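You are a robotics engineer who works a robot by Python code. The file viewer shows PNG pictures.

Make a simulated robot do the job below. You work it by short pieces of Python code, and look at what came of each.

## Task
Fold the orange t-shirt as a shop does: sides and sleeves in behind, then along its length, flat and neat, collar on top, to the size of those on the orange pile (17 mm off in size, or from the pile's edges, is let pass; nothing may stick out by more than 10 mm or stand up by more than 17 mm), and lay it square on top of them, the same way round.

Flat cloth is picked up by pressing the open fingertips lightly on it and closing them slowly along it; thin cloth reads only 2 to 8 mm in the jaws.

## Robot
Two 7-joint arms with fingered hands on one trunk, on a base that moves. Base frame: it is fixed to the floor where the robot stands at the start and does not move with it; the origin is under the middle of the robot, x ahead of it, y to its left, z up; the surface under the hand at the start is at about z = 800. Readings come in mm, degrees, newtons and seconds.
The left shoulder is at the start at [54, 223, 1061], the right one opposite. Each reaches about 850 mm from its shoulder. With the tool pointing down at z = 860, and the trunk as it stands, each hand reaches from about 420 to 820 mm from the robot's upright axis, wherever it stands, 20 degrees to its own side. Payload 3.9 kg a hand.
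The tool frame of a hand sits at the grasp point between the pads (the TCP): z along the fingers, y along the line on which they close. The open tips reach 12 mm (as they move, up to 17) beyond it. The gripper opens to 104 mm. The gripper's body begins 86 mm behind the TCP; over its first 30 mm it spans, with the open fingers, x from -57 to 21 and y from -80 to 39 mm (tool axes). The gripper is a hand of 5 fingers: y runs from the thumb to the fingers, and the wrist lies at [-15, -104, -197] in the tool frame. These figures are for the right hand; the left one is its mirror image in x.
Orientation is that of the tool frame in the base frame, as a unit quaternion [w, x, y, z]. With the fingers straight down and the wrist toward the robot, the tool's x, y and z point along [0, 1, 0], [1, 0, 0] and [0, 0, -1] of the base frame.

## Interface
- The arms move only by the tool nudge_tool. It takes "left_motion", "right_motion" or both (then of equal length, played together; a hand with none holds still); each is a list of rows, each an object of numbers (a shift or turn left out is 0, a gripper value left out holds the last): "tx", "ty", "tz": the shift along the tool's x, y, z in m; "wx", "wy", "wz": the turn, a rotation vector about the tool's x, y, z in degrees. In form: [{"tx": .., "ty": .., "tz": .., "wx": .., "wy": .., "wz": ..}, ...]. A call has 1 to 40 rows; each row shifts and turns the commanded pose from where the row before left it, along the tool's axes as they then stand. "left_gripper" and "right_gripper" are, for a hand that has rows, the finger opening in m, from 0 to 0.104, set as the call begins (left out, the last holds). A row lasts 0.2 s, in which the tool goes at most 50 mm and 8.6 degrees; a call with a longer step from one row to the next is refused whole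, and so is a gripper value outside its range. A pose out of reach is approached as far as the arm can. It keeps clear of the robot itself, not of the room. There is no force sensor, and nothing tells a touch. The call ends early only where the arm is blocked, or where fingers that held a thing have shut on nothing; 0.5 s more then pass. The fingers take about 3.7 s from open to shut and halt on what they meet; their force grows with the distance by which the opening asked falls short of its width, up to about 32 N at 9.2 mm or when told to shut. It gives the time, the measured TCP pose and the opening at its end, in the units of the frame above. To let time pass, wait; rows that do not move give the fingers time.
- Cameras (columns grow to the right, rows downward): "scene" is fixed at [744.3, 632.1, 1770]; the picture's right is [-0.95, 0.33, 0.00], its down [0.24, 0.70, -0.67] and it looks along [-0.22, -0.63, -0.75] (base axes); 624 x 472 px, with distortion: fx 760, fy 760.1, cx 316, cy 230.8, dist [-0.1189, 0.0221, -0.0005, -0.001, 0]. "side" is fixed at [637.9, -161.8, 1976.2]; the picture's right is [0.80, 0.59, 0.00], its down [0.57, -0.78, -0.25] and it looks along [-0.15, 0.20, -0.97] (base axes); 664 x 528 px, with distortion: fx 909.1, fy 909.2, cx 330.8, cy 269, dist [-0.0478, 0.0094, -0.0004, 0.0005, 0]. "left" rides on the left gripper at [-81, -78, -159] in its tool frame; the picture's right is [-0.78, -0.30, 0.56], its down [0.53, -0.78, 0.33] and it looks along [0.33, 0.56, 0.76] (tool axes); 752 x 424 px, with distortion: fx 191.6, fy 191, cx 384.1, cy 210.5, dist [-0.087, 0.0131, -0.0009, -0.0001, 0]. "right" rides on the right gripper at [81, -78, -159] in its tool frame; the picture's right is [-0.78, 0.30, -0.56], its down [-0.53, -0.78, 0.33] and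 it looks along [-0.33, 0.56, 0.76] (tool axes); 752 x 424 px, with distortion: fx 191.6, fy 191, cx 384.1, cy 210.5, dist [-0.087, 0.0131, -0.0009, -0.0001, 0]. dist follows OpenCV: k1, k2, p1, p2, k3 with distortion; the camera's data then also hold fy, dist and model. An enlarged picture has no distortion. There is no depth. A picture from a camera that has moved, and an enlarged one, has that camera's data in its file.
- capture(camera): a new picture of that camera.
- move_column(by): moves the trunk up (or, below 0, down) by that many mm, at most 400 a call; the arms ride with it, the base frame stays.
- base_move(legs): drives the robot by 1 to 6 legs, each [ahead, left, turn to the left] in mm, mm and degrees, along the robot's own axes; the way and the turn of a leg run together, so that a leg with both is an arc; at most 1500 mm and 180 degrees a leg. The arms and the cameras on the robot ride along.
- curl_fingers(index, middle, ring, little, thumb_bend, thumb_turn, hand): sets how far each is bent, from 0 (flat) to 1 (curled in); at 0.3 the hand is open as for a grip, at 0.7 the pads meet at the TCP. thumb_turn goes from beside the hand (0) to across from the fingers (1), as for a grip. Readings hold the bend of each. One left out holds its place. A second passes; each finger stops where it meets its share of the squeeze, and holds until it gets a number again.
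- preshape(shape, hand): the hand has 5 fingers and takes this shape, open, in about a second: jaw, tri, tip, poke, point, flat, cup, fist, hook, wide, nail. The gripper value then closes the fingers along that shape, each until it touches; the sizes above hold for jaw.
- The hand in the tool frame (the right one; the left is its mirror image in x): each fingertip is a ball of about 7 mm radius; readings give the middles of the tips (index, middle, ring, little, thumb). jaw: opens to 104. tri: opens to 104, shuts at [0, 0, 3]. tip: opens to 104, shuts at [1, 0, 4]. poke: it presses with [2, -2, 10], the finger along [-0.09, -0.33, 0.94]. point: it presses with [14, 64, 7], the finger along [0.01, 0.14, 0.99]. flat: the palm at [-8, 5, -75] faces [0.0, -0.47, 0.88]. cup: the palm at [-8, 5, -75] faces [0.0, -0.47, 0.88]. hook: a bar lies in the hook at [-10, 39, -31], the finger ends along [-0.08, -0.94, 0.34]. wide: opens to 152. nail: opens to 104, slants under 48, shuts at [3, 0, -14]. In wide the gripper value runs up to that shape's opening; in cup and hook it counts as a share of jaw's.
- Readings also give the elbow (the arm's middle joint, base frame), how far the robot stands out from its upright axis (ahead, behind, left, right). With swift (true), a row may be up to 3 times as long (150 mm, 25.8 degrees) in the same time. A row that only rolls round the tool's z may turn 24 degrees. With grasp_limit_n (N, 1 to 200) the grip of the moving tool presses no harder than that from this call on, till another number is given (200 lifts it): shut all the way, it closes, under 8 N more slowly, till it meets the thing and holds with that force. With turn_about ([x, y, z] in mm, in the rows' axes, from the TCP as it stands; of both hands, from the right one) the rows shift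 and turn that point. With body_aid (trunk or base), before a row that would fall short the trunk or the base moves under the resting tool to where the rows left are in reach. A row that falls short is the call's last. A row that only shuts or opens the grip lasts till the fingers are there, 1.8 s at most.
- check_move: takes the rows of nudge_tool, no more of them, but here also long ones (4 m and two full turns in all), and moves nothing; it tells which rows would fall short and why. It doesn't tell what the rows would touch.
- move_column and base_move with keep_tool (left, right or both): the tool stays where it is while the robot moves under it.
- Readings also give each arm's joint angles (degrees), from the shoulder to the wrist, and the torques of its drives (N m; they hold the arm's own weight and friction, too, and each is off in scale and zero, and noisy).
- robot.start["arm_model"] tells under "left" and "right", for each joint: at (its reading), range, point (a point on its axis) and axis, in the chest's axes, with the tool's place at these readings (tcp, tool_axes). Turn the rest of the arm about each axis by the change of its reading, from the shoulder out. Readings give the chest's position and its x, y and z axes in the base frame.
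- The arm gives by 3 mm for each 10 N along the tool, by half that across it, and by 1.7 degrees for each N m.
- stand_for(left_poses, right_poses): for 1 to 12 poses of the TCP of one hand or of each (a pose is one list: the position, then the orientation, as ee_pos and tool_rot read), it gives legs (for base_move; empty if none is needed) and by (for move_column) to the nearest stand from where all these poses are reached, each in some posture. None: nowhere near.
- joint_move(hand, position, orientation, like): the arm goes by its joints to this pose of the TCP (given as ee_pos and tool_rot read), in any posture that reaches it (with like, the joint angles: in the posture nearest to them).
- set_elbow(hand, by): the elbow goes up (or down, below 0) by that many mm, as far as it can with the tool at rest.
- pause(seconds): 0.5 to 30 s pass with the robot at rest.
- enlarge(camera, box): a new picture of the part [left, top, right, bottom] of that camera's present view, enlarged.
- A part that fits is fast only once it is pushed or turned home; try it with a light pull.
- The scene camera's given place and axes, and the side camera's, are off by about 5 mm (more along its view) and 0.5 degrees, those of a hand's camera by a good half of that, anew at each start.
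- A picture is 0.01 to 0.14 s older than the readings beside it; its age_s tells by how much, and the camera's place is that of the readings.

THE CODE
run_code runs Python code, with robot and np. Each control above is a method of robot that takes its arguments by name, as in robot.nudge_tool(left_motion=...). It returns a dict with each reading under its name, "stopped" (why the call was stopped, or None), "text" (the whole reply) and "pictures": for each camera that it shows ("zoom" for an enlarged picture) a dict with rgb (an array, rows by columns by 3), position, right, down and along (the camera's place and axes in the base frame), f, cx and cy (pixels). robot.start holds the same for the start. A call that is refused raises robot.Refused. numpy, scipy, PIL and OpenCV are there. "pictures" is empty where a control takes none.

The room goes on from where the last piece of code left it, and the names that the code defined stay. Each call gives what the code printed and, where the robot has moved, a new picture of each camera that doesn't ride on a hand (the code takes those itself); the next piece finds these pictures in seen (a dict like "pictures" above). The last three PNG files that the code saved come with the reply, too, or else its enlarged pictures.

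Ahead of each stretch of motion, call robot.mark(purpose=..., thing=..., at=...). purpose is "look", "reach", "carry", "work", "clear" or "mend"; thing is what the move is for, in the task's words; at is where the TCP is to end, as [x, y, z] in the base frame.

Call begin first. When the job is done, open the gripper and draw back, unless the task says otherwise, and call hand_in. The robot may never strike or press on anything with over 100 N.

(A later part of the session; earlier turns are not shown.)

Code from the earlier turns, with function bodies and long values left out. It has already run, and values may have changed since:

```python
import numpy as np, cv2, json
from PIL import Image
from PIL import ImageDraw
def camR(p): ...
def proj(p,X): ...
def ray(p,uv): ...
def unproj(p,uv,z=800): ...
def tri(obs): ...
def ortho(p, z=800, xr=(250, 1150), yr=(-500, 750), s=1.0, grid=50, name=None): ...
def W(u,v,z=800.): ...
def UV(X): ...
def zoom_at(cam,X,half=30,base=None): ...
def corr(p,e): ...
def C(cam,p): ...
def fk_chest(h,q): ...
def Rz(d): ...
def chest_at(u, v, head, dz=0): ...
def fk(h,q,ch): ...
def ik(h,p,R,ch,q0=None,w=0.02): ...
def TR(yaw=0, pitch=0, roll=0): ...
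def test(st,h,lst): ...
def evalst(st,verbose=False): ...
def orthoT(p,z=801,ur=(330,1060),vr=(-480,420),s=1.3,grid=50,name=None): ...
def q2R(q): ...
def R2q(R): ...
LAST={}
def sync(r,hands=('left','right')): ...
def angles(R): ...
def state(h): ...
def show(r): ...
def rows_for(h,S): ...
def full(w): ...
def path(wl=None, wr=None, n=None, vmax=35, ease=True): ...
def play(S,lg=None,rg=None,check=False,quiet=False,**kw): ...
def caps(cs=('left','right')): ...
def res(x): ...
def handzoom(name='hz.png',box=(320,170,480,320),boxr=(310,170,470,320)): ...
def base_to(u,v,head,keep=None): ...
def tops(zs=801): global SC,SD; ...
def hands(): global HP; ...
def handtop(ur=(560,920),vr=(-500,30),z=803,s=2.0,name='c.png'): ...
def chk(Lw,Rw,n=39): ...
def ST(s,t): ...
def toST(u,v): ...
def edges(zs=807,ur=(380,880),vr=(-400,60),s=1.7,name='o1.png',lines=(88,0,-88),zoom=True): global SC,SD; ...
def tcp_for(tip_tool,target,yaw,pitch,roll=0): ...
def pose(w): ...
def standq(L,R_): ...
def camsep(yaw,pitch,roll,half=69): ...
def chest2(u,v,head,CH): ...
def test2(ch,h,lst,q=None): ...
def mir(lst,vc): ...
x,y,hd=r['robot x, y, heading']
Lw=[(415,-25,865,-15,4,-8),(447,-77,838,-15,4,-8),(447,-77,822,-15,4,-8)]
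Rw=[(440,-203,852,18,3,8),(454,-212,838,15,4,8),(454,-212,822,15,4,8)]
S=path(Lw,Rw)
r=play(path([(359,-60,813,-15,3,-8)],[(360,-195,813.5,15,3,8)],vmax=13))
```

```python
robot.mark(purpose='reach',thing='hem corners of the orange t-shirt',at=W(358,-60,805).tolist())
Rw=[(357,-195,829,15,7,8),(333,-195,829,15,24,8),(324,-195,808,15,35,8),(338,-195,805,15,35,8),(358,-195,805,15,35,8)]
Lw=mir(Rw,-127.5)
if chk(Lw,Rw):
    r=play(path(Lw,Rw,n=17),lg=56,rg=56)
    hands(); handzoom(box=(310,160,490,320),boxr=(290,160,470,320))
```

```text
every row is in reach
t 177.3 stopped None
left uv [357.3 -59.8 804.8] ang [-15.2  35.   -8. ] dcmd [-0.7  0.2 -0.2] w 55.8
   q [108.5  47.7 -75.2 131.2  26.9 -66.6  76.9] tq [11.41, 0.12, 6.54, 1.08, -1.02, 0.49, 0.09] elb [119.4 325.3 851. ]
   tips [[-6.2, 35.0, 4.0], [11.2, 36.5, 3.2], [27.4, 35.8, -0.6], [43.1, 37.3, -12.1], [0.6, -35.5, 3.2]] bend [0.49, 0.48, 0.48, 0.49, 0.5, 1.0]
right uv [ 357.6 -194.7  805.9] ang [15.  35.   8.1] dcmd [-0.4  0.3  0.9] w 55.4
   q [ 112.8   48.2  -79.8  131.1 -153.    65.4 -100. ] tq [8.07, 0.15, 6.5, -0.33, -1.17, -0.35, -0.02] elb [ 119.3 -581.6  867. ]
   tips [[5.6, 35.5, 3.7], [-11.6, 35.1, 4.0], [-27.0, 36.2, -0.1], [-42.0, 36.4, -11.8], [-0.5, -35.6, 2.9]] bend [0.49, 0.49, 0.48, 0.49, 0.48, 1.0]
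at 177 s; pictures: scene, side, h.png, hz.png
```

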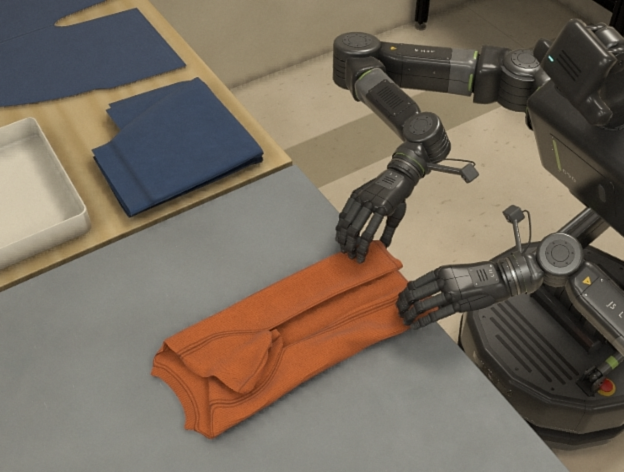

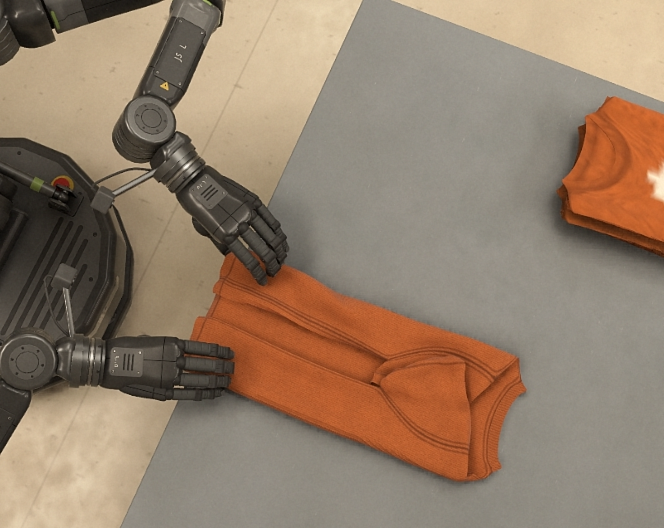

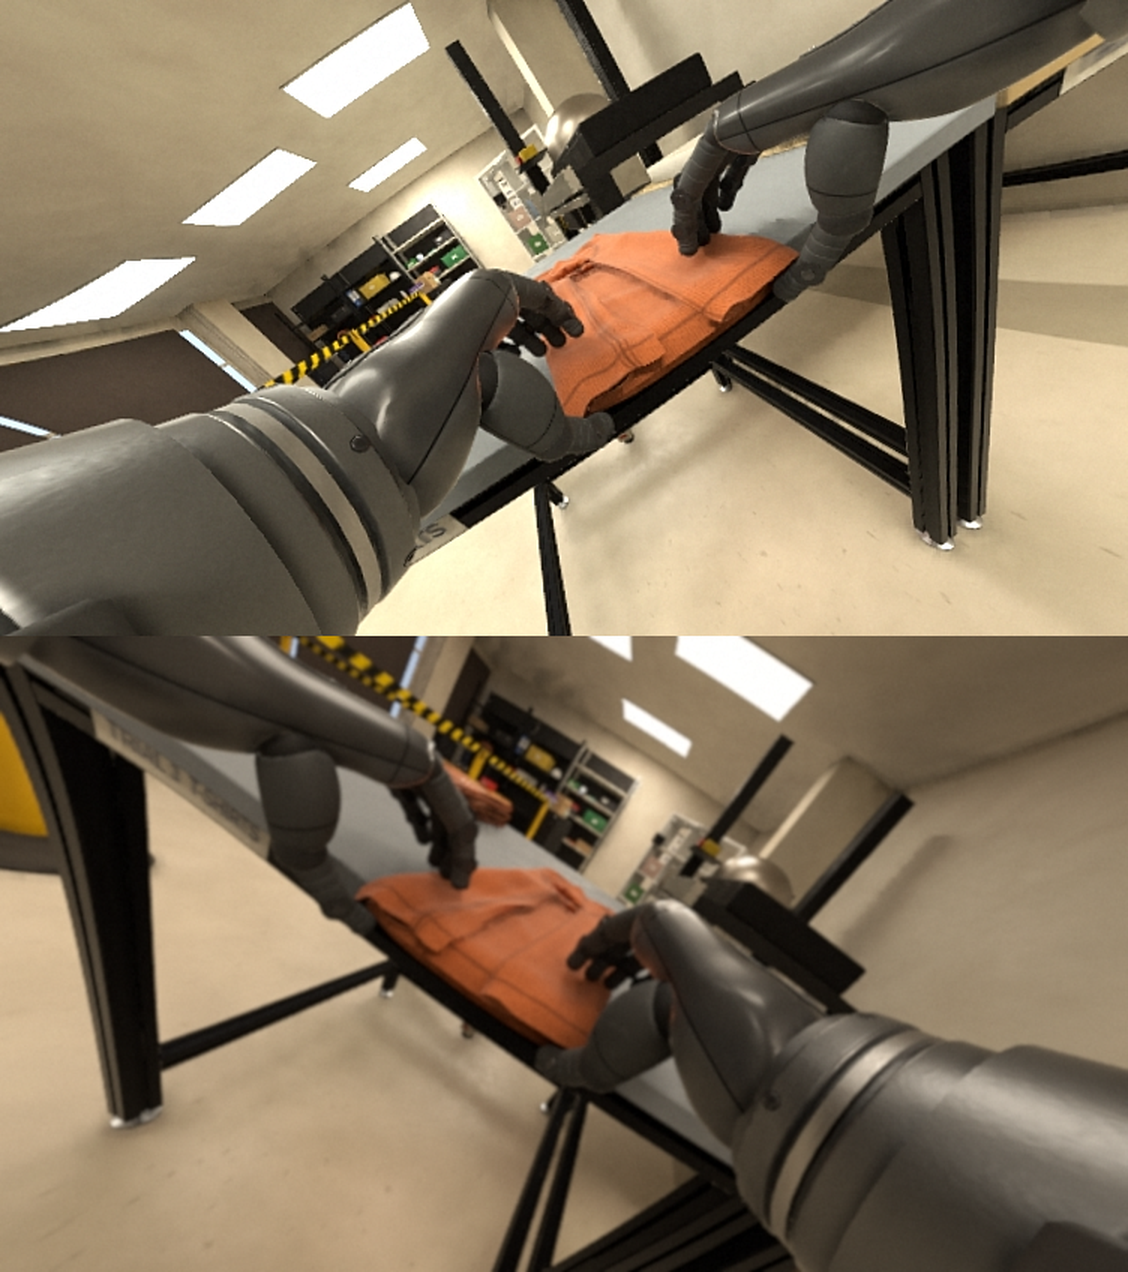

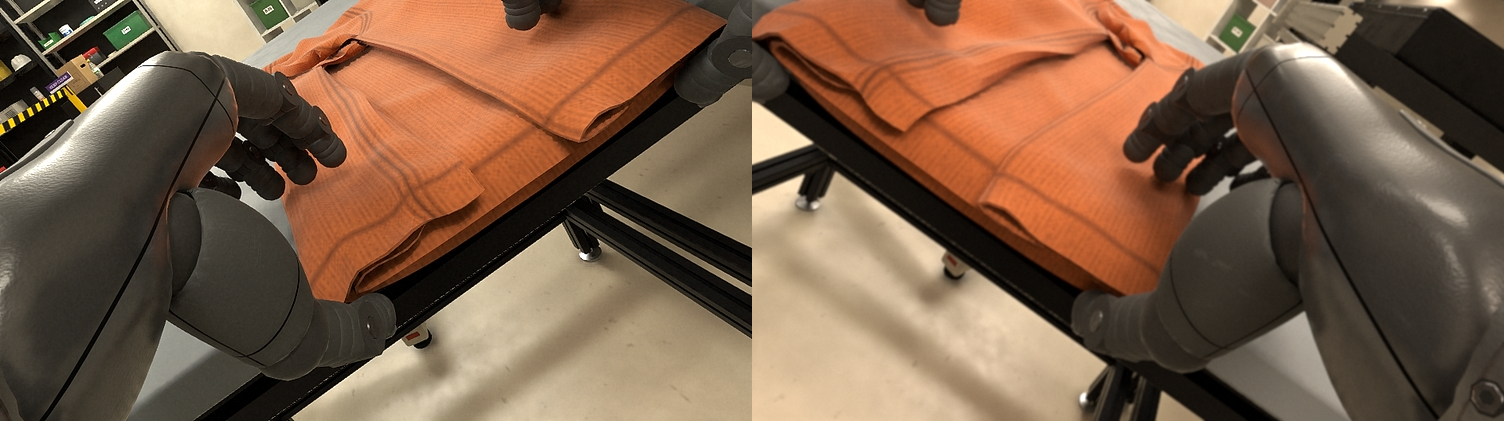

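```python
def ez(cam,box): return robot.enlarge(camera=cam,box=list(box))['pictures']['zoom']
Z={'LL':ez('left',(360,240,450,300)),'LR':ez('left',(470,150,560,210)),'RL':ez('right',(215,150,305,210)),'RR':ez('right',(315,240,405,300))}
print({k:Z[k]['rgb'].shape for k in Z})
def tipsW(h,r=None):
    r=r or LAST['r']; R=q2R(r[h+'_tool_rot']); return np.array([np.array(r[h+'_ee_pos'])+R@np.array(t) for t in r[h+'_fingertips']])
for h in('left','right'): print(h,np.array([UV(t) for t in tipsW(h)]))
def mark_img(p,pts):
    I=Image.fromarray(p['rgb']).copy(); d=ImageDraw.Draw(I)
    for X in pts:
        x,y=proj(p,np.array(X)); d.ellipse([x-3,y-3,x+3,y+3],outline=(0,255,0))
    return np.array(I)
pts=[tipsW('left')[4],tipsW('right')[4]]
ZC={k:C('left' if k[0]=='L' else 'right',Z[k]) for k in Z}
Image.fromarray(np.vstack([np.hstack([mark_img(ZC['LL'],pts),mark_img(ZC['LR'],pts)]),np.hstack([mark_img(ZC['RL'],pts),mark_img(ZC['RR'],pts)])])).save('z.png')
```

```text
{'LL': (421, 752, 3), 'LR': (421, 752, 3), 'RL': (421, 752, 3), 'RR': (421, 752, 3)}
left [[384.9 -74.2 822.3]
 [391.5 -58.  821.9]
 [394.5 -41.7 822.7]
 [395.1 -24.1 831.1]
 [331.1 -52.5 781.8]]
right [[ 385.7 -180.9  823.9]
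 [ 391.3 -197.   821.4]
 [ 395.2 -212.3  823.6]
 [ 394.4 -229.6  831.5]
 [ 331.1 -201.9  783.1]]
at 177 s; pictures: z.png
```

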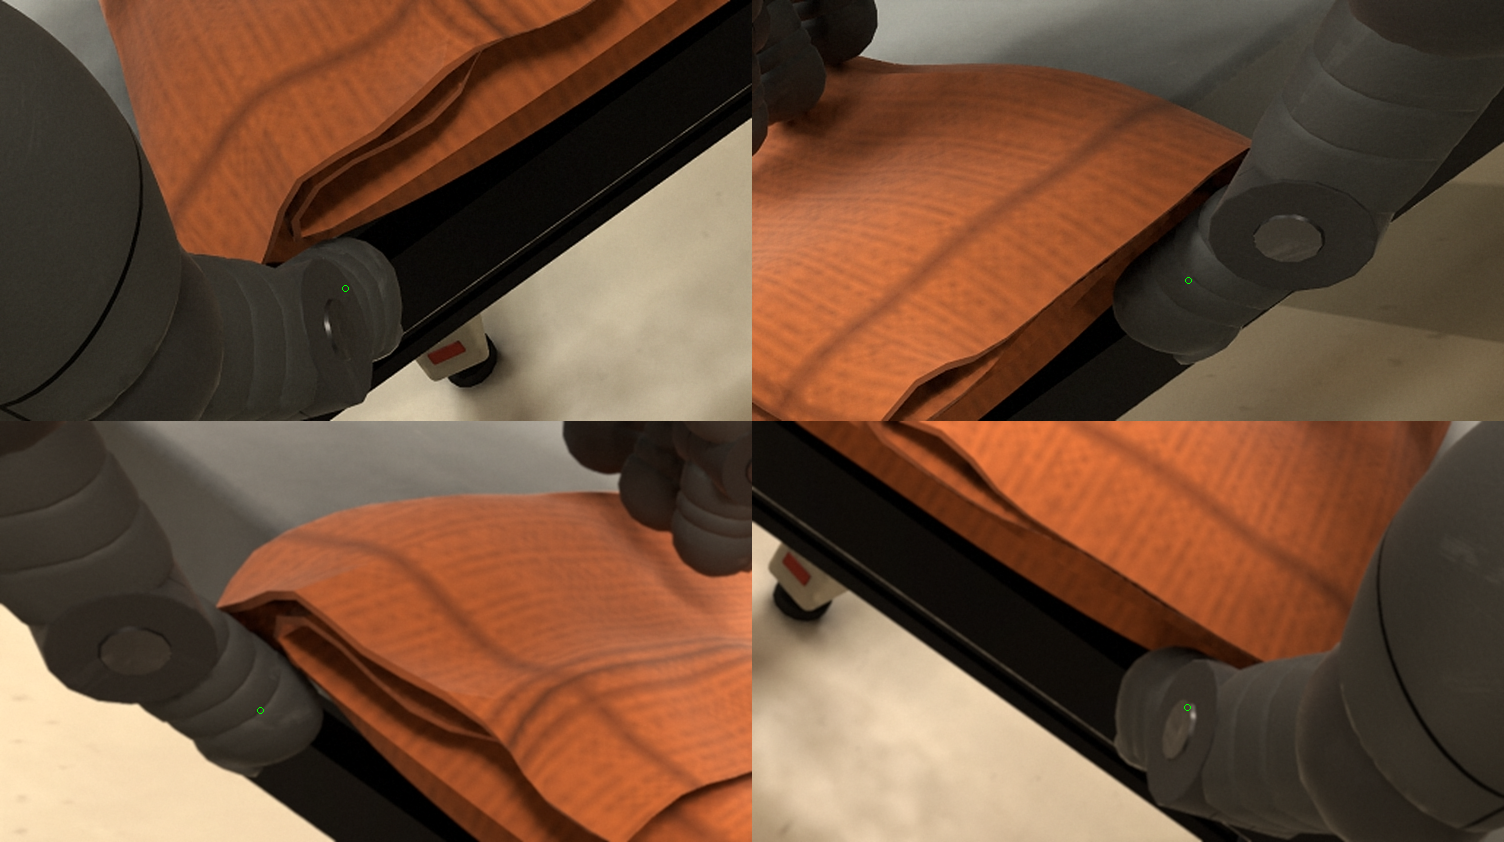

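```python
def T2(a,pa,b,pb):
    X=tri([(a,pa),(b,pb)]); X=X[0] if isinstance(X,tuple) else X
    return UV(X), np.round(proj(a,X)-pa,1), np.round(proj(b,X)-pb,1)
print(T2(ZC['LL'],(265,261),ZC['RL'],(218,184)))
print(T2(ZC['LL'],(297,178),ZC['RL'],(297,170)))
print(T2(ZC['LL'],(303,237),ZC['RL'],(281,224)))
print(T2(ZC['LL'],(476,52),ZC['RL'],(495,318)))
print(T2(ZC['LR'],(1000-752,345),ZC['RR'],(1030-752,527-421)))
for z in (785,790,795,800):
    print(z,'L bottom layer edge',UV(unproj(ZC['LL'],(420,203),z)),'R bottom',UV(unproj(ZC['RR'],(1150-752,645-421),z)),'R top corner',UV(unproj(ZC['LR'],(1250-752,147),z)))
```

```text
(array([325.2, -47.4, 797. ]), array([1.1, 1.6]), array([ 1.4, -1. ]))
(array([325.2, -57.1, 805.2]), array([-1.8, -2.8]), array([-2.3,  2.5]))
(array([331.1, -52.2, 792.7]), array([-0.6, -1. ]), array([-0.8,  1. ]))
(array([332.4, -85.2, 799.6]), array([-0.1, -0.2]), array([-0.1,  0.4]))
(array([ 328.7, -170.7,  794.2]), array([1.2, 1.2]), array([ 1. , -1.2]))
785 L bottom layer edge [332.4 -67.4 785. ] R bottom [ 334.6 -193.1  785. ] R top corner [ 345.5 -231.3  785. ]
790 L bottom layer edge [326.1 -67.7 790. ] R bottom [ 328.3 -192.5  790. ] R top corner [ 338.6 -224.4  790. ]
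795 L bottom layer edge [319.8 -68.  795. ] R bottom [ 321.9 -191.9  795. ] R top corner [ 331.8 -217.6  795. ]
800 L bottom layer edge [313.5 -68.3 800. ] R bottom [ 315.6 -191.3  800. ] R top corner [ 324.9 -210.7  800. ]
at 177 s; pictures: none, as the robot has not moved
```

```python
Rw=[(361,-195,803.5,15,38,8),(364.5,-195,806,15,38,8),(365,-195,816,15,38,8),(365,-195,828,15,37,8)]
Lw=mir(Rw,-127.5)
if chk(Lw,Rw):
    r=play(path(Lw,Rw,n=7,ease=False))
    for h in('left','right'): print(h,np.array([UV(t) for t in tipsW(h)]))
def corners(bl=(360,230,450,290),br=(470,150,560,210),rl=(215,150,305,210),rr=(315,230,405,290)):
    global Z,ZC
    Z={'LL':ez('left',bl),'LR':ez('left',br),'RL':ez('right',rl),'RR':ez('right',rr)}
    ZC={k:C('left' if k[0]=='L' else 'right',Z[k]) for k in Z}
    pts=[tipsW('left')[4],tipsW('right')[4]]
    Image.fromarray(np.vstack([np.hstack([mark_img(ZC['LL'],pts),mark_img(ZC['LR'],pts)]),np.hstack([mark_img(ZC['RL'],pts),mark_img(ZC['RR'],pts)])])).save('z.png')
corners()
```

```text
every row is in reach
t 179.2 stopped None
left uv [364.1 -59.7 827.9] ang [-15.3  37.2  -7.7] dcmd [-0.9  0.3 -0.1] w 56.1
   q [110.6  47.5 -74.5 130.1  27.7 -66.   76.2] tq [11.79, -0.87, 6.46, 0.52, -1.06, 0.37, 0.13] elb [121.2 323.9 861. ]
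   tips [[-6.2, 35.0, 4.0], [11.2, 36.5, 3.2], [27.4, 35.8, -0.6], [43.1, 37.3, -12.1], [0.6, -35.5, 3.2]] bend [0.49, 0.48, 0.48, 0.49, 0.49, 1.0]
right uv [ 364.8 -195.   828.2] ang [15.  36.9  8.1] dcmd [-0.2  0.   0.2] w 55.4
   q [ 114.3   48.   -78.4  129.9 -151.9   64.7 -101.1] tq [8.24, 0.14, 6.68, -0.45, -1.17, -0.33, -0.08] elb [ 119.6 -580.6  874. ]
   tips [[5.6, 35.5, 3.7], [-11.6, 35.1, 4.0], [-27.0, 36.2, -0.1], [-42.0, 36.4, -11.8], [-0.7, -35.5, 3.1]] bend [0.49, 0.49, 0.48, 0.49, 0.48, 1.0]
left [[391.  -74.  846.5]
 [397.7 -57.9 846.2]
 [400.6 -41.5 847.1]
 [400.8 -23.8 855.4]
 [338.7 -52.6 803.9]]
right [[ 392.4 -181.3  847.2]
 [ 398.  -197.4  844.8]
 [ 401.8 -212.8  847. ]
 [ 400.7 -230.1  854.7]
 [ 339.3 -202.   804.4]]
at 179 s; pictures: scene, side, z.png
```

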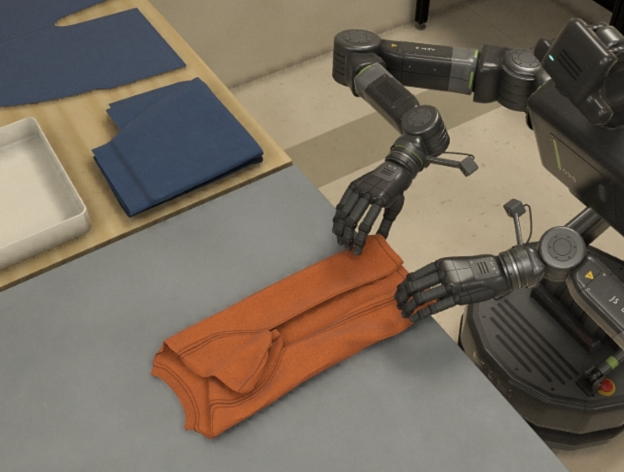

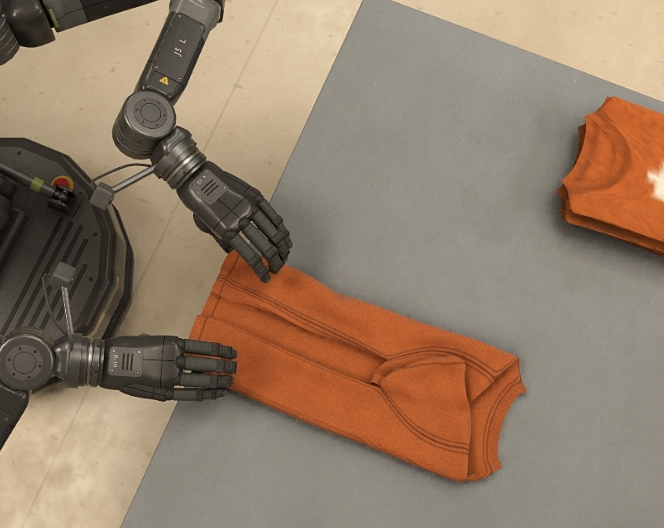

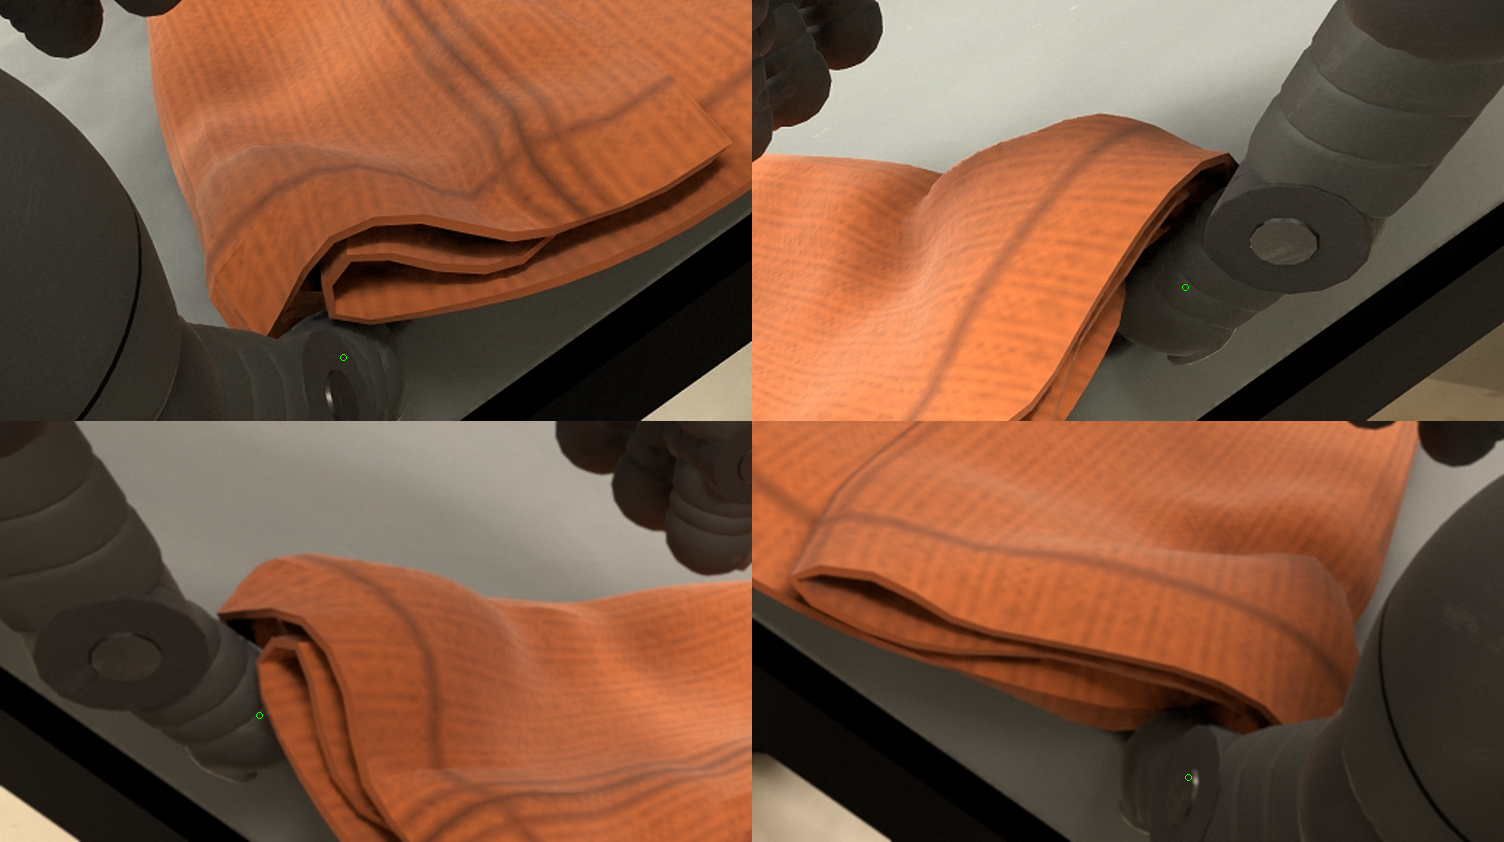

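```python
Rw=[(352,-193,819,15,36,8)]; Lw=[(352,-63,819,-15,36,-8)]
S=path(Lw,Rw,n=10,ease=False)
for h in S: S[h]=np.vstack([S[h],S[h][-1:],S[h][-1:]])
r=play(S,lg=0,rg=0)
corners(bl=(355,215,445,275),br=(455,135,545,195),rl=(230,135,320,195),rr=(320,215,410,275))
```

```text
t 182.2 stopped None
left uv [351.3 -62.3 818.5] ang [-15.2  36.   -7.9] dcmd [-0.7  0.7 -0.5] w 4.6
   q [109.7  47.4 -74.5 132.3  27.4 -68.1  77.2] tq [11.9, -0.64, 6.1, 0.65, -0.94, 0.45, 0.14] elb [121.2 323.9 857. ]
   tips [[-6.3, -2.2, 2.0], [11.5, 0.6, 4.4], [27.1, -0.1, 0.6], [43.4, 1.6, -11.9], [0.6, -24.8, 2.9]] bend [0.71, 0.71, 0.72, 0.72, 0.58, 1.0]
right uv [ 351.6 -193.1  819.9] ang [14.9 36.2  8.2] dcmd [-0.4 -0.1  0.9] w 0.0
   q [ 113.5   48.2  -78.6  132.4 -152.7   66.8  -99.9] tq [7.45, 0.0, 5.84, -0.36, -0.89, -0.3, -0.07] elb [ 119.3 -581.6  871. ]
   tips [[6.1, -1.0, 3.0], [-10.1, -0.6, 3.0], [-27.2, -1.3, -0.3], [-42.2, 1.8, -11.9], [-0.6, -14.4, 2.0]] bend [0.71, 0.72, 0.72, 0.72, 0.62, 1.0]
at 183 s; pictures: scene, side, z.png
```

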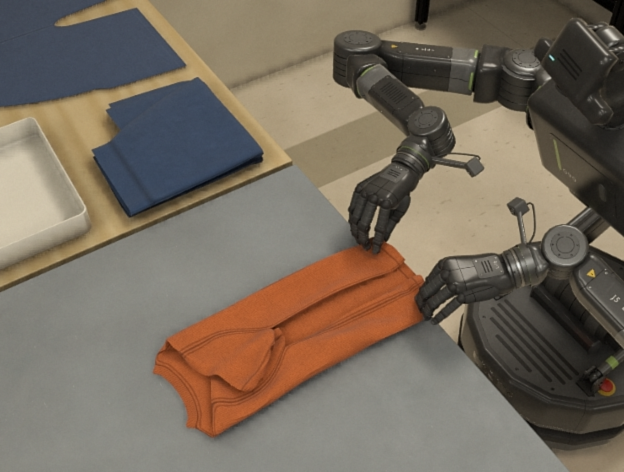

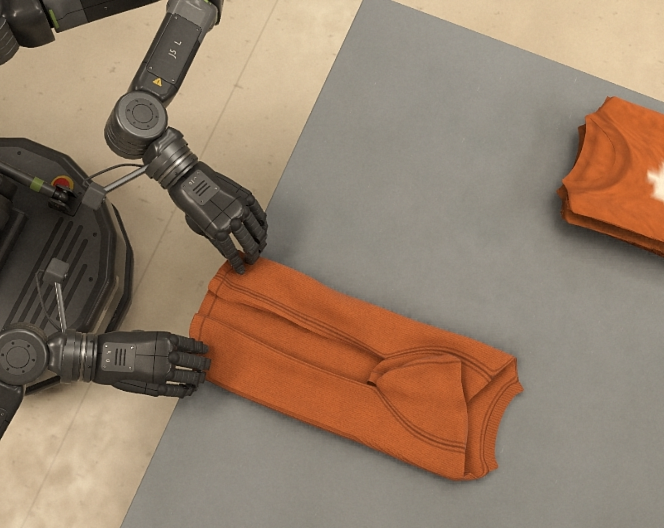

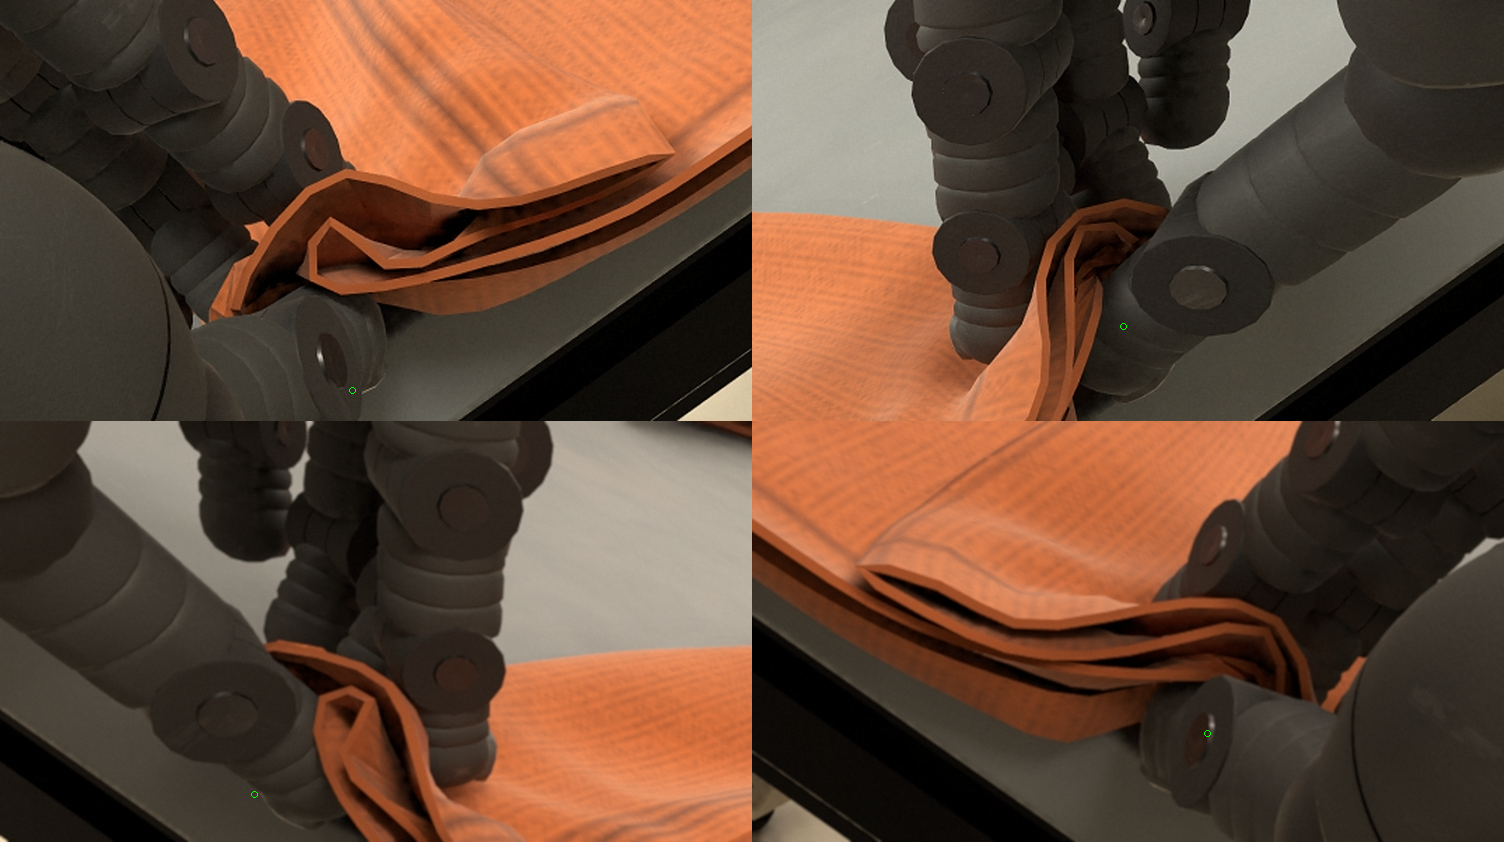

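```python
robot.mark(purpose='work',thing='orange t-shirt: fold hem up to the collar',at=W(505,-61,840).tolist())
Rw=[(338,-193,845,15,34,8),(292,-193.5,898,13,27,9),(240,-194,948,12,20,10)]
Lw=mir(Rw,-127.5)
if chk(Lw,Rw):
    r=play(path(Lw,Rw,vmax=18))
    edges(zs=806,ur=(200,740),vr=(-300,30),s=2.0,lines=())
    hands()
```

```text
every row is in reach
t 186.4 stopped None
left uv [239.5 -60.5 947.3] ang [-12.4  20.   -9.5] dcmd [-0.5  0.5 -0.7] w 0.0
   q [136.6  41.  -60.1 129.4  76.2 -92.3  78. ] tq [10.81, -2.44, 4.82, -2.89, -0.89, 0.37, 0.09] elb [124.2 297.5 977. ]
   tips [[-2.3, 1.2, 2.2], [10.3, -2.9, 4.1], [27.1, -0.1, 0.6], [43.4, 1.6, -11.9], [1.0, -13.8, 3.5]] bend [0.7, 0.72, 0.72, 0.72, 0.65, 1.0]
right uv [ 239.9 -193.4  948.4] ang [12.1 20.1  9.8] dcmd [-0.1  0.6  0.4] w 0.0
   q [ 139.8   42.2  -63.7  129.4 -102.9   89.5 -101. ] tq [6.89, -1.12, 4.82, -4.74, -1.08, -0.35, -0.03] elb [ 114.9 -556.9  988. ]
   tips [[6.8, 0.8, 3.3], [-12.3, 0.0, 3.5], [-27.2, -1.3, -0.3], [-42.2, 1.8, -11.9], [-0.1, -13.6, 1.4]] bend [0.71, 0.71, 0.72, 0.72, 0.63, 1.0]
at 186 s; pictures: scene, side, o1.png, h.png
```

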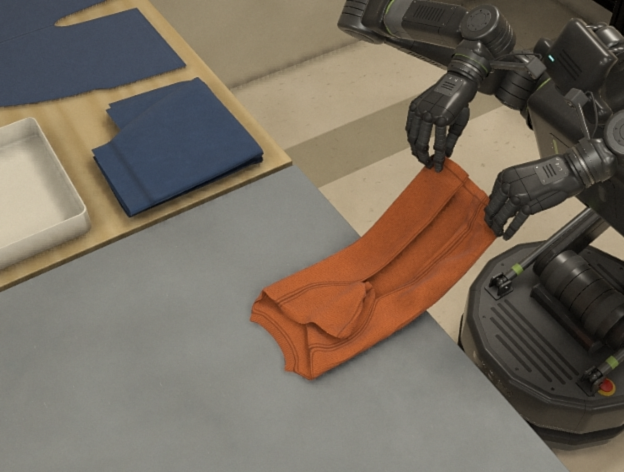

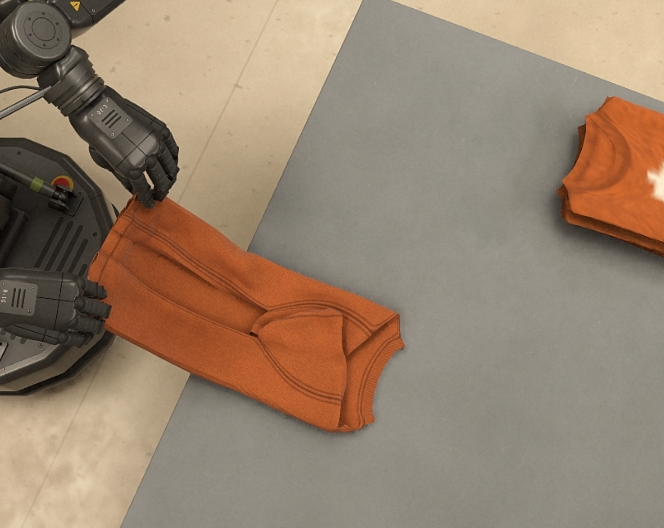

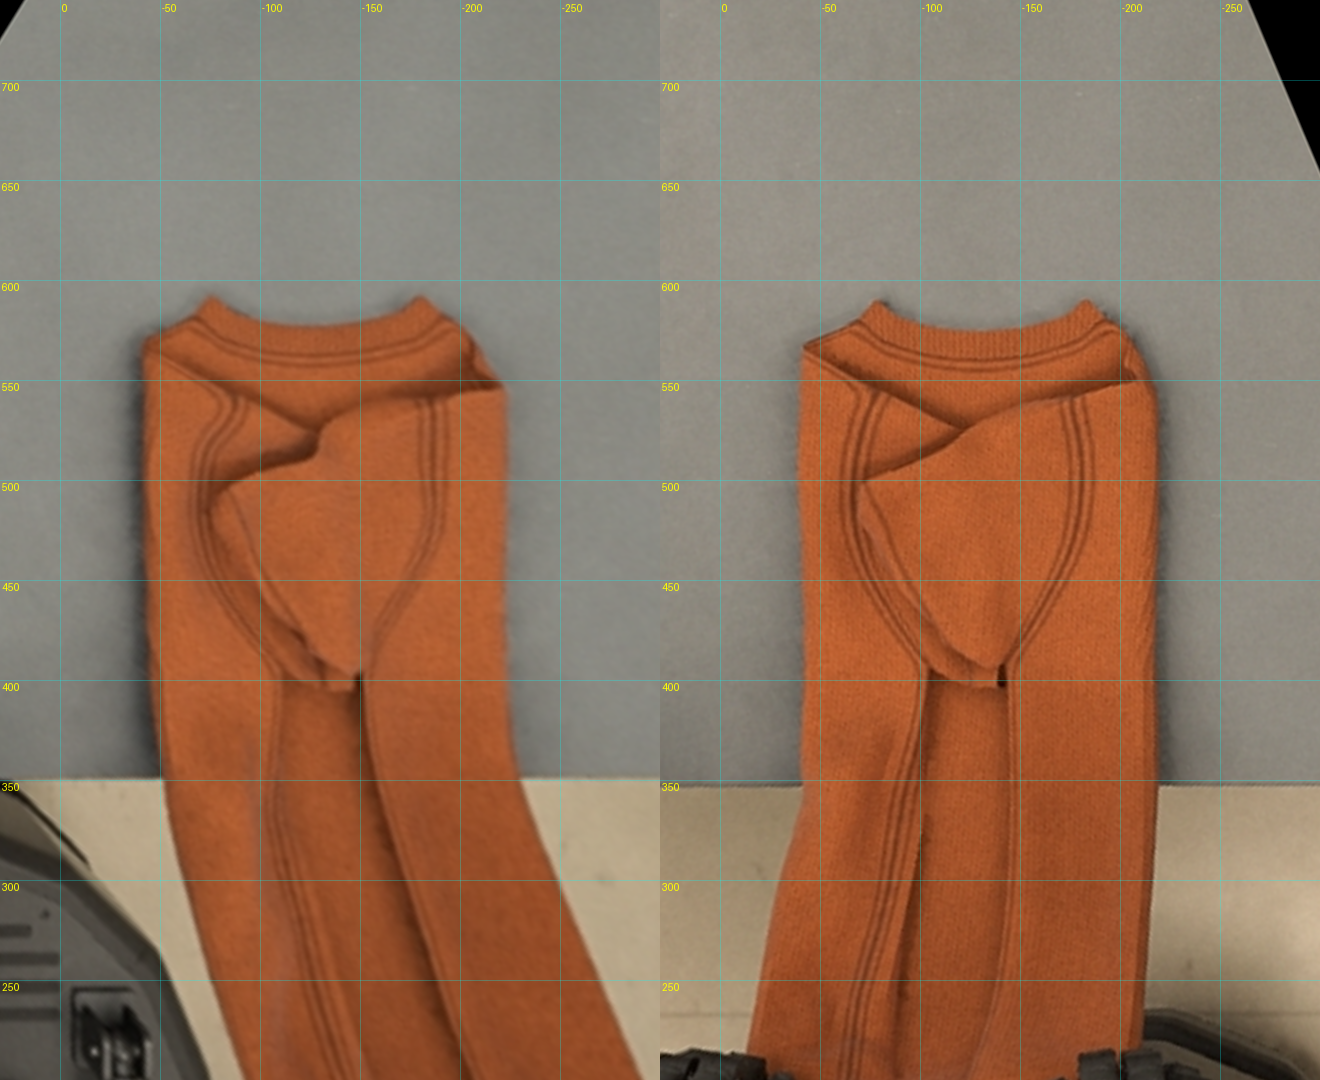

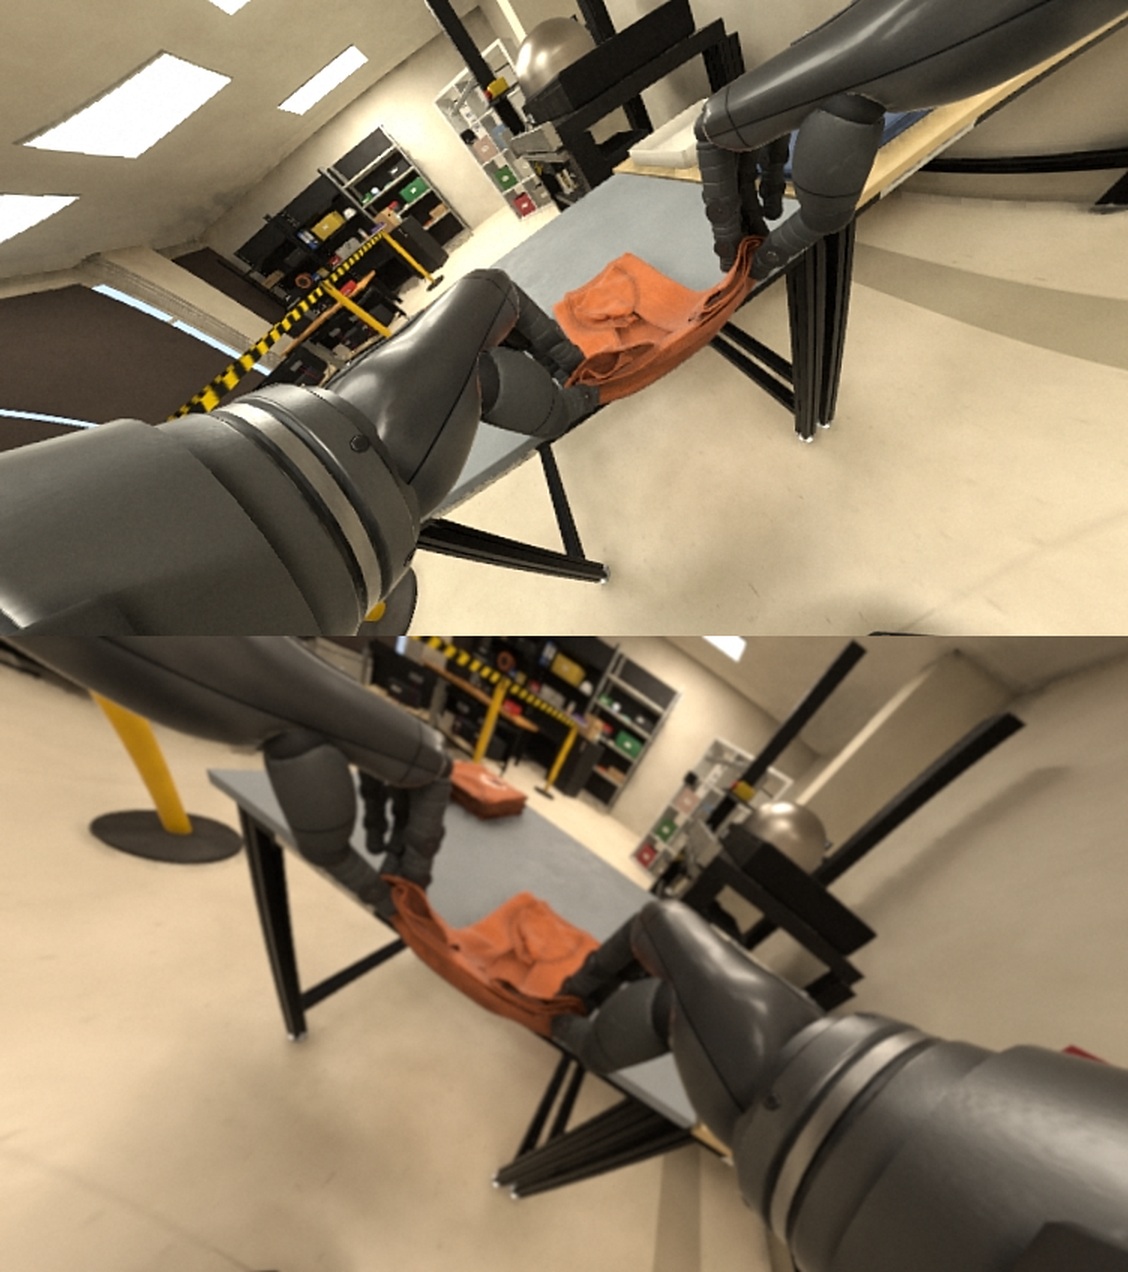

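```python
Rw1=[(206,-194.5,960,12,17,10)]; Lw1=[(206,-62,960,-12,17,-10)]
Rw2=[(285,-194.5,984,12,12,10),(358,-194.5,985,12,4,10),(410,-194.5,950,12,-3,11),(454,-194.5,897,12,-9,12),(478,-194.5,860,12,-12,12)]
Lw2=mir(Rw2,-128.25)
chk(Lw1+Lw2+[(503,-62,835,-12,-14,-12)],Rw1+Rw2+[(503,-194.5,835,12,-14,12)])
r=play(path(Lw1,Rw1,vmax=15),quiet=True)
edges(zs=806,ur=(300,640),vr=(-300,30),s=2.0,lines=())
```

```text
every row is in reach
at 188 s; pictures: scene, side, o1.png
```

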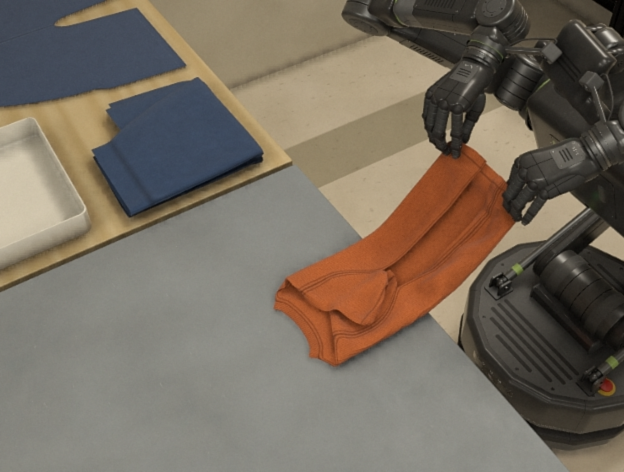

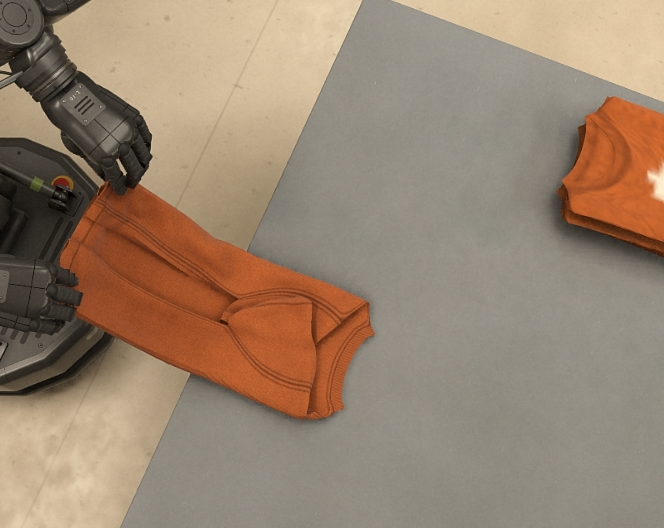

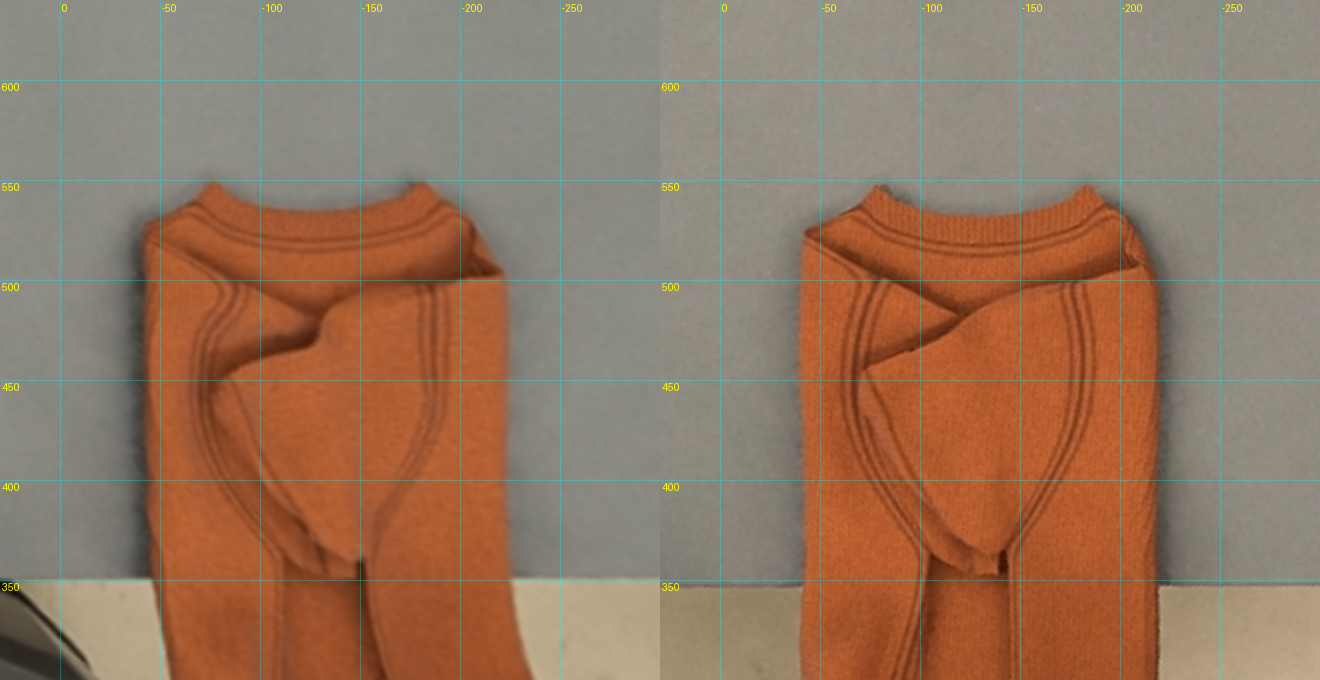

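```python
Rw2=[(285,-195,982,12,12,10),(358,-195,983,12,4,10),(410,-195,950,12,-3,11),(456,-195,897,12,-9,12),(482,-195,862,12,-12,12)]
Lw2=mir(Rw2,-129)
r=play(path(Lw2,Rw2,vmax=18))
edges(zs=815,ur=(280,620),vr=(-300,30),s=2.0,lines=())
hands(); corners(bl=(330,190,480,300),br=(420,110,570,220),rl=(200,110,350,220),rr=(290,190,440,300))
```

```text
t 192.9 stopped None
left uv [481.8 -63.  862.4] ang [-11.7 -11.8 -11.7] dcmd [-0.2  0.   0.4] w 0.0
   q [127.7  14.9 -70.8  52.9  82.8 -87.4  31.7] tq [17.6, -0.44, 4.76, 1.97, -0.07, 0.67, 0.14] elb [199.2 161.8 949. ]
   tips [[-4.1, 1.5, 2.9], [10.3, -2.9, 4.1], [27.1, -0.1, 0.6], [43.4, 1.6, -11.9], [1.3, -15.3, 3.4]] bend [0.71, 0.72, 0.72, 0.72, 0.65, 1.0]
right uv [ 482.2 -194.3  862.7] ang [ 12.2 -11.9  12. ] dcmd [0.2 0.7 0.7] w 0.0
   q [ 128.8   15.5  -73.3   52.5  -94.5   86.3 -148.9] tq [11.72, 0.39, 4.86, 0.73, -0.25, -0.65, -0.09] elb [ 197.5 -419.2  953. ]
   tips [[6.4, -0.5, 3.7], [-12.3, 0.0, 3.5], [-27.2, -1.3, -0.3], [-42.2, 1.8, -11.9], [-0.1, -13.6, 1.4]] bend [0.71, 0.72, 0.72, 0.72, 0.63, 1.0]
at 193 s; pictures: scene, side, o1.png, h.png, z.png
```

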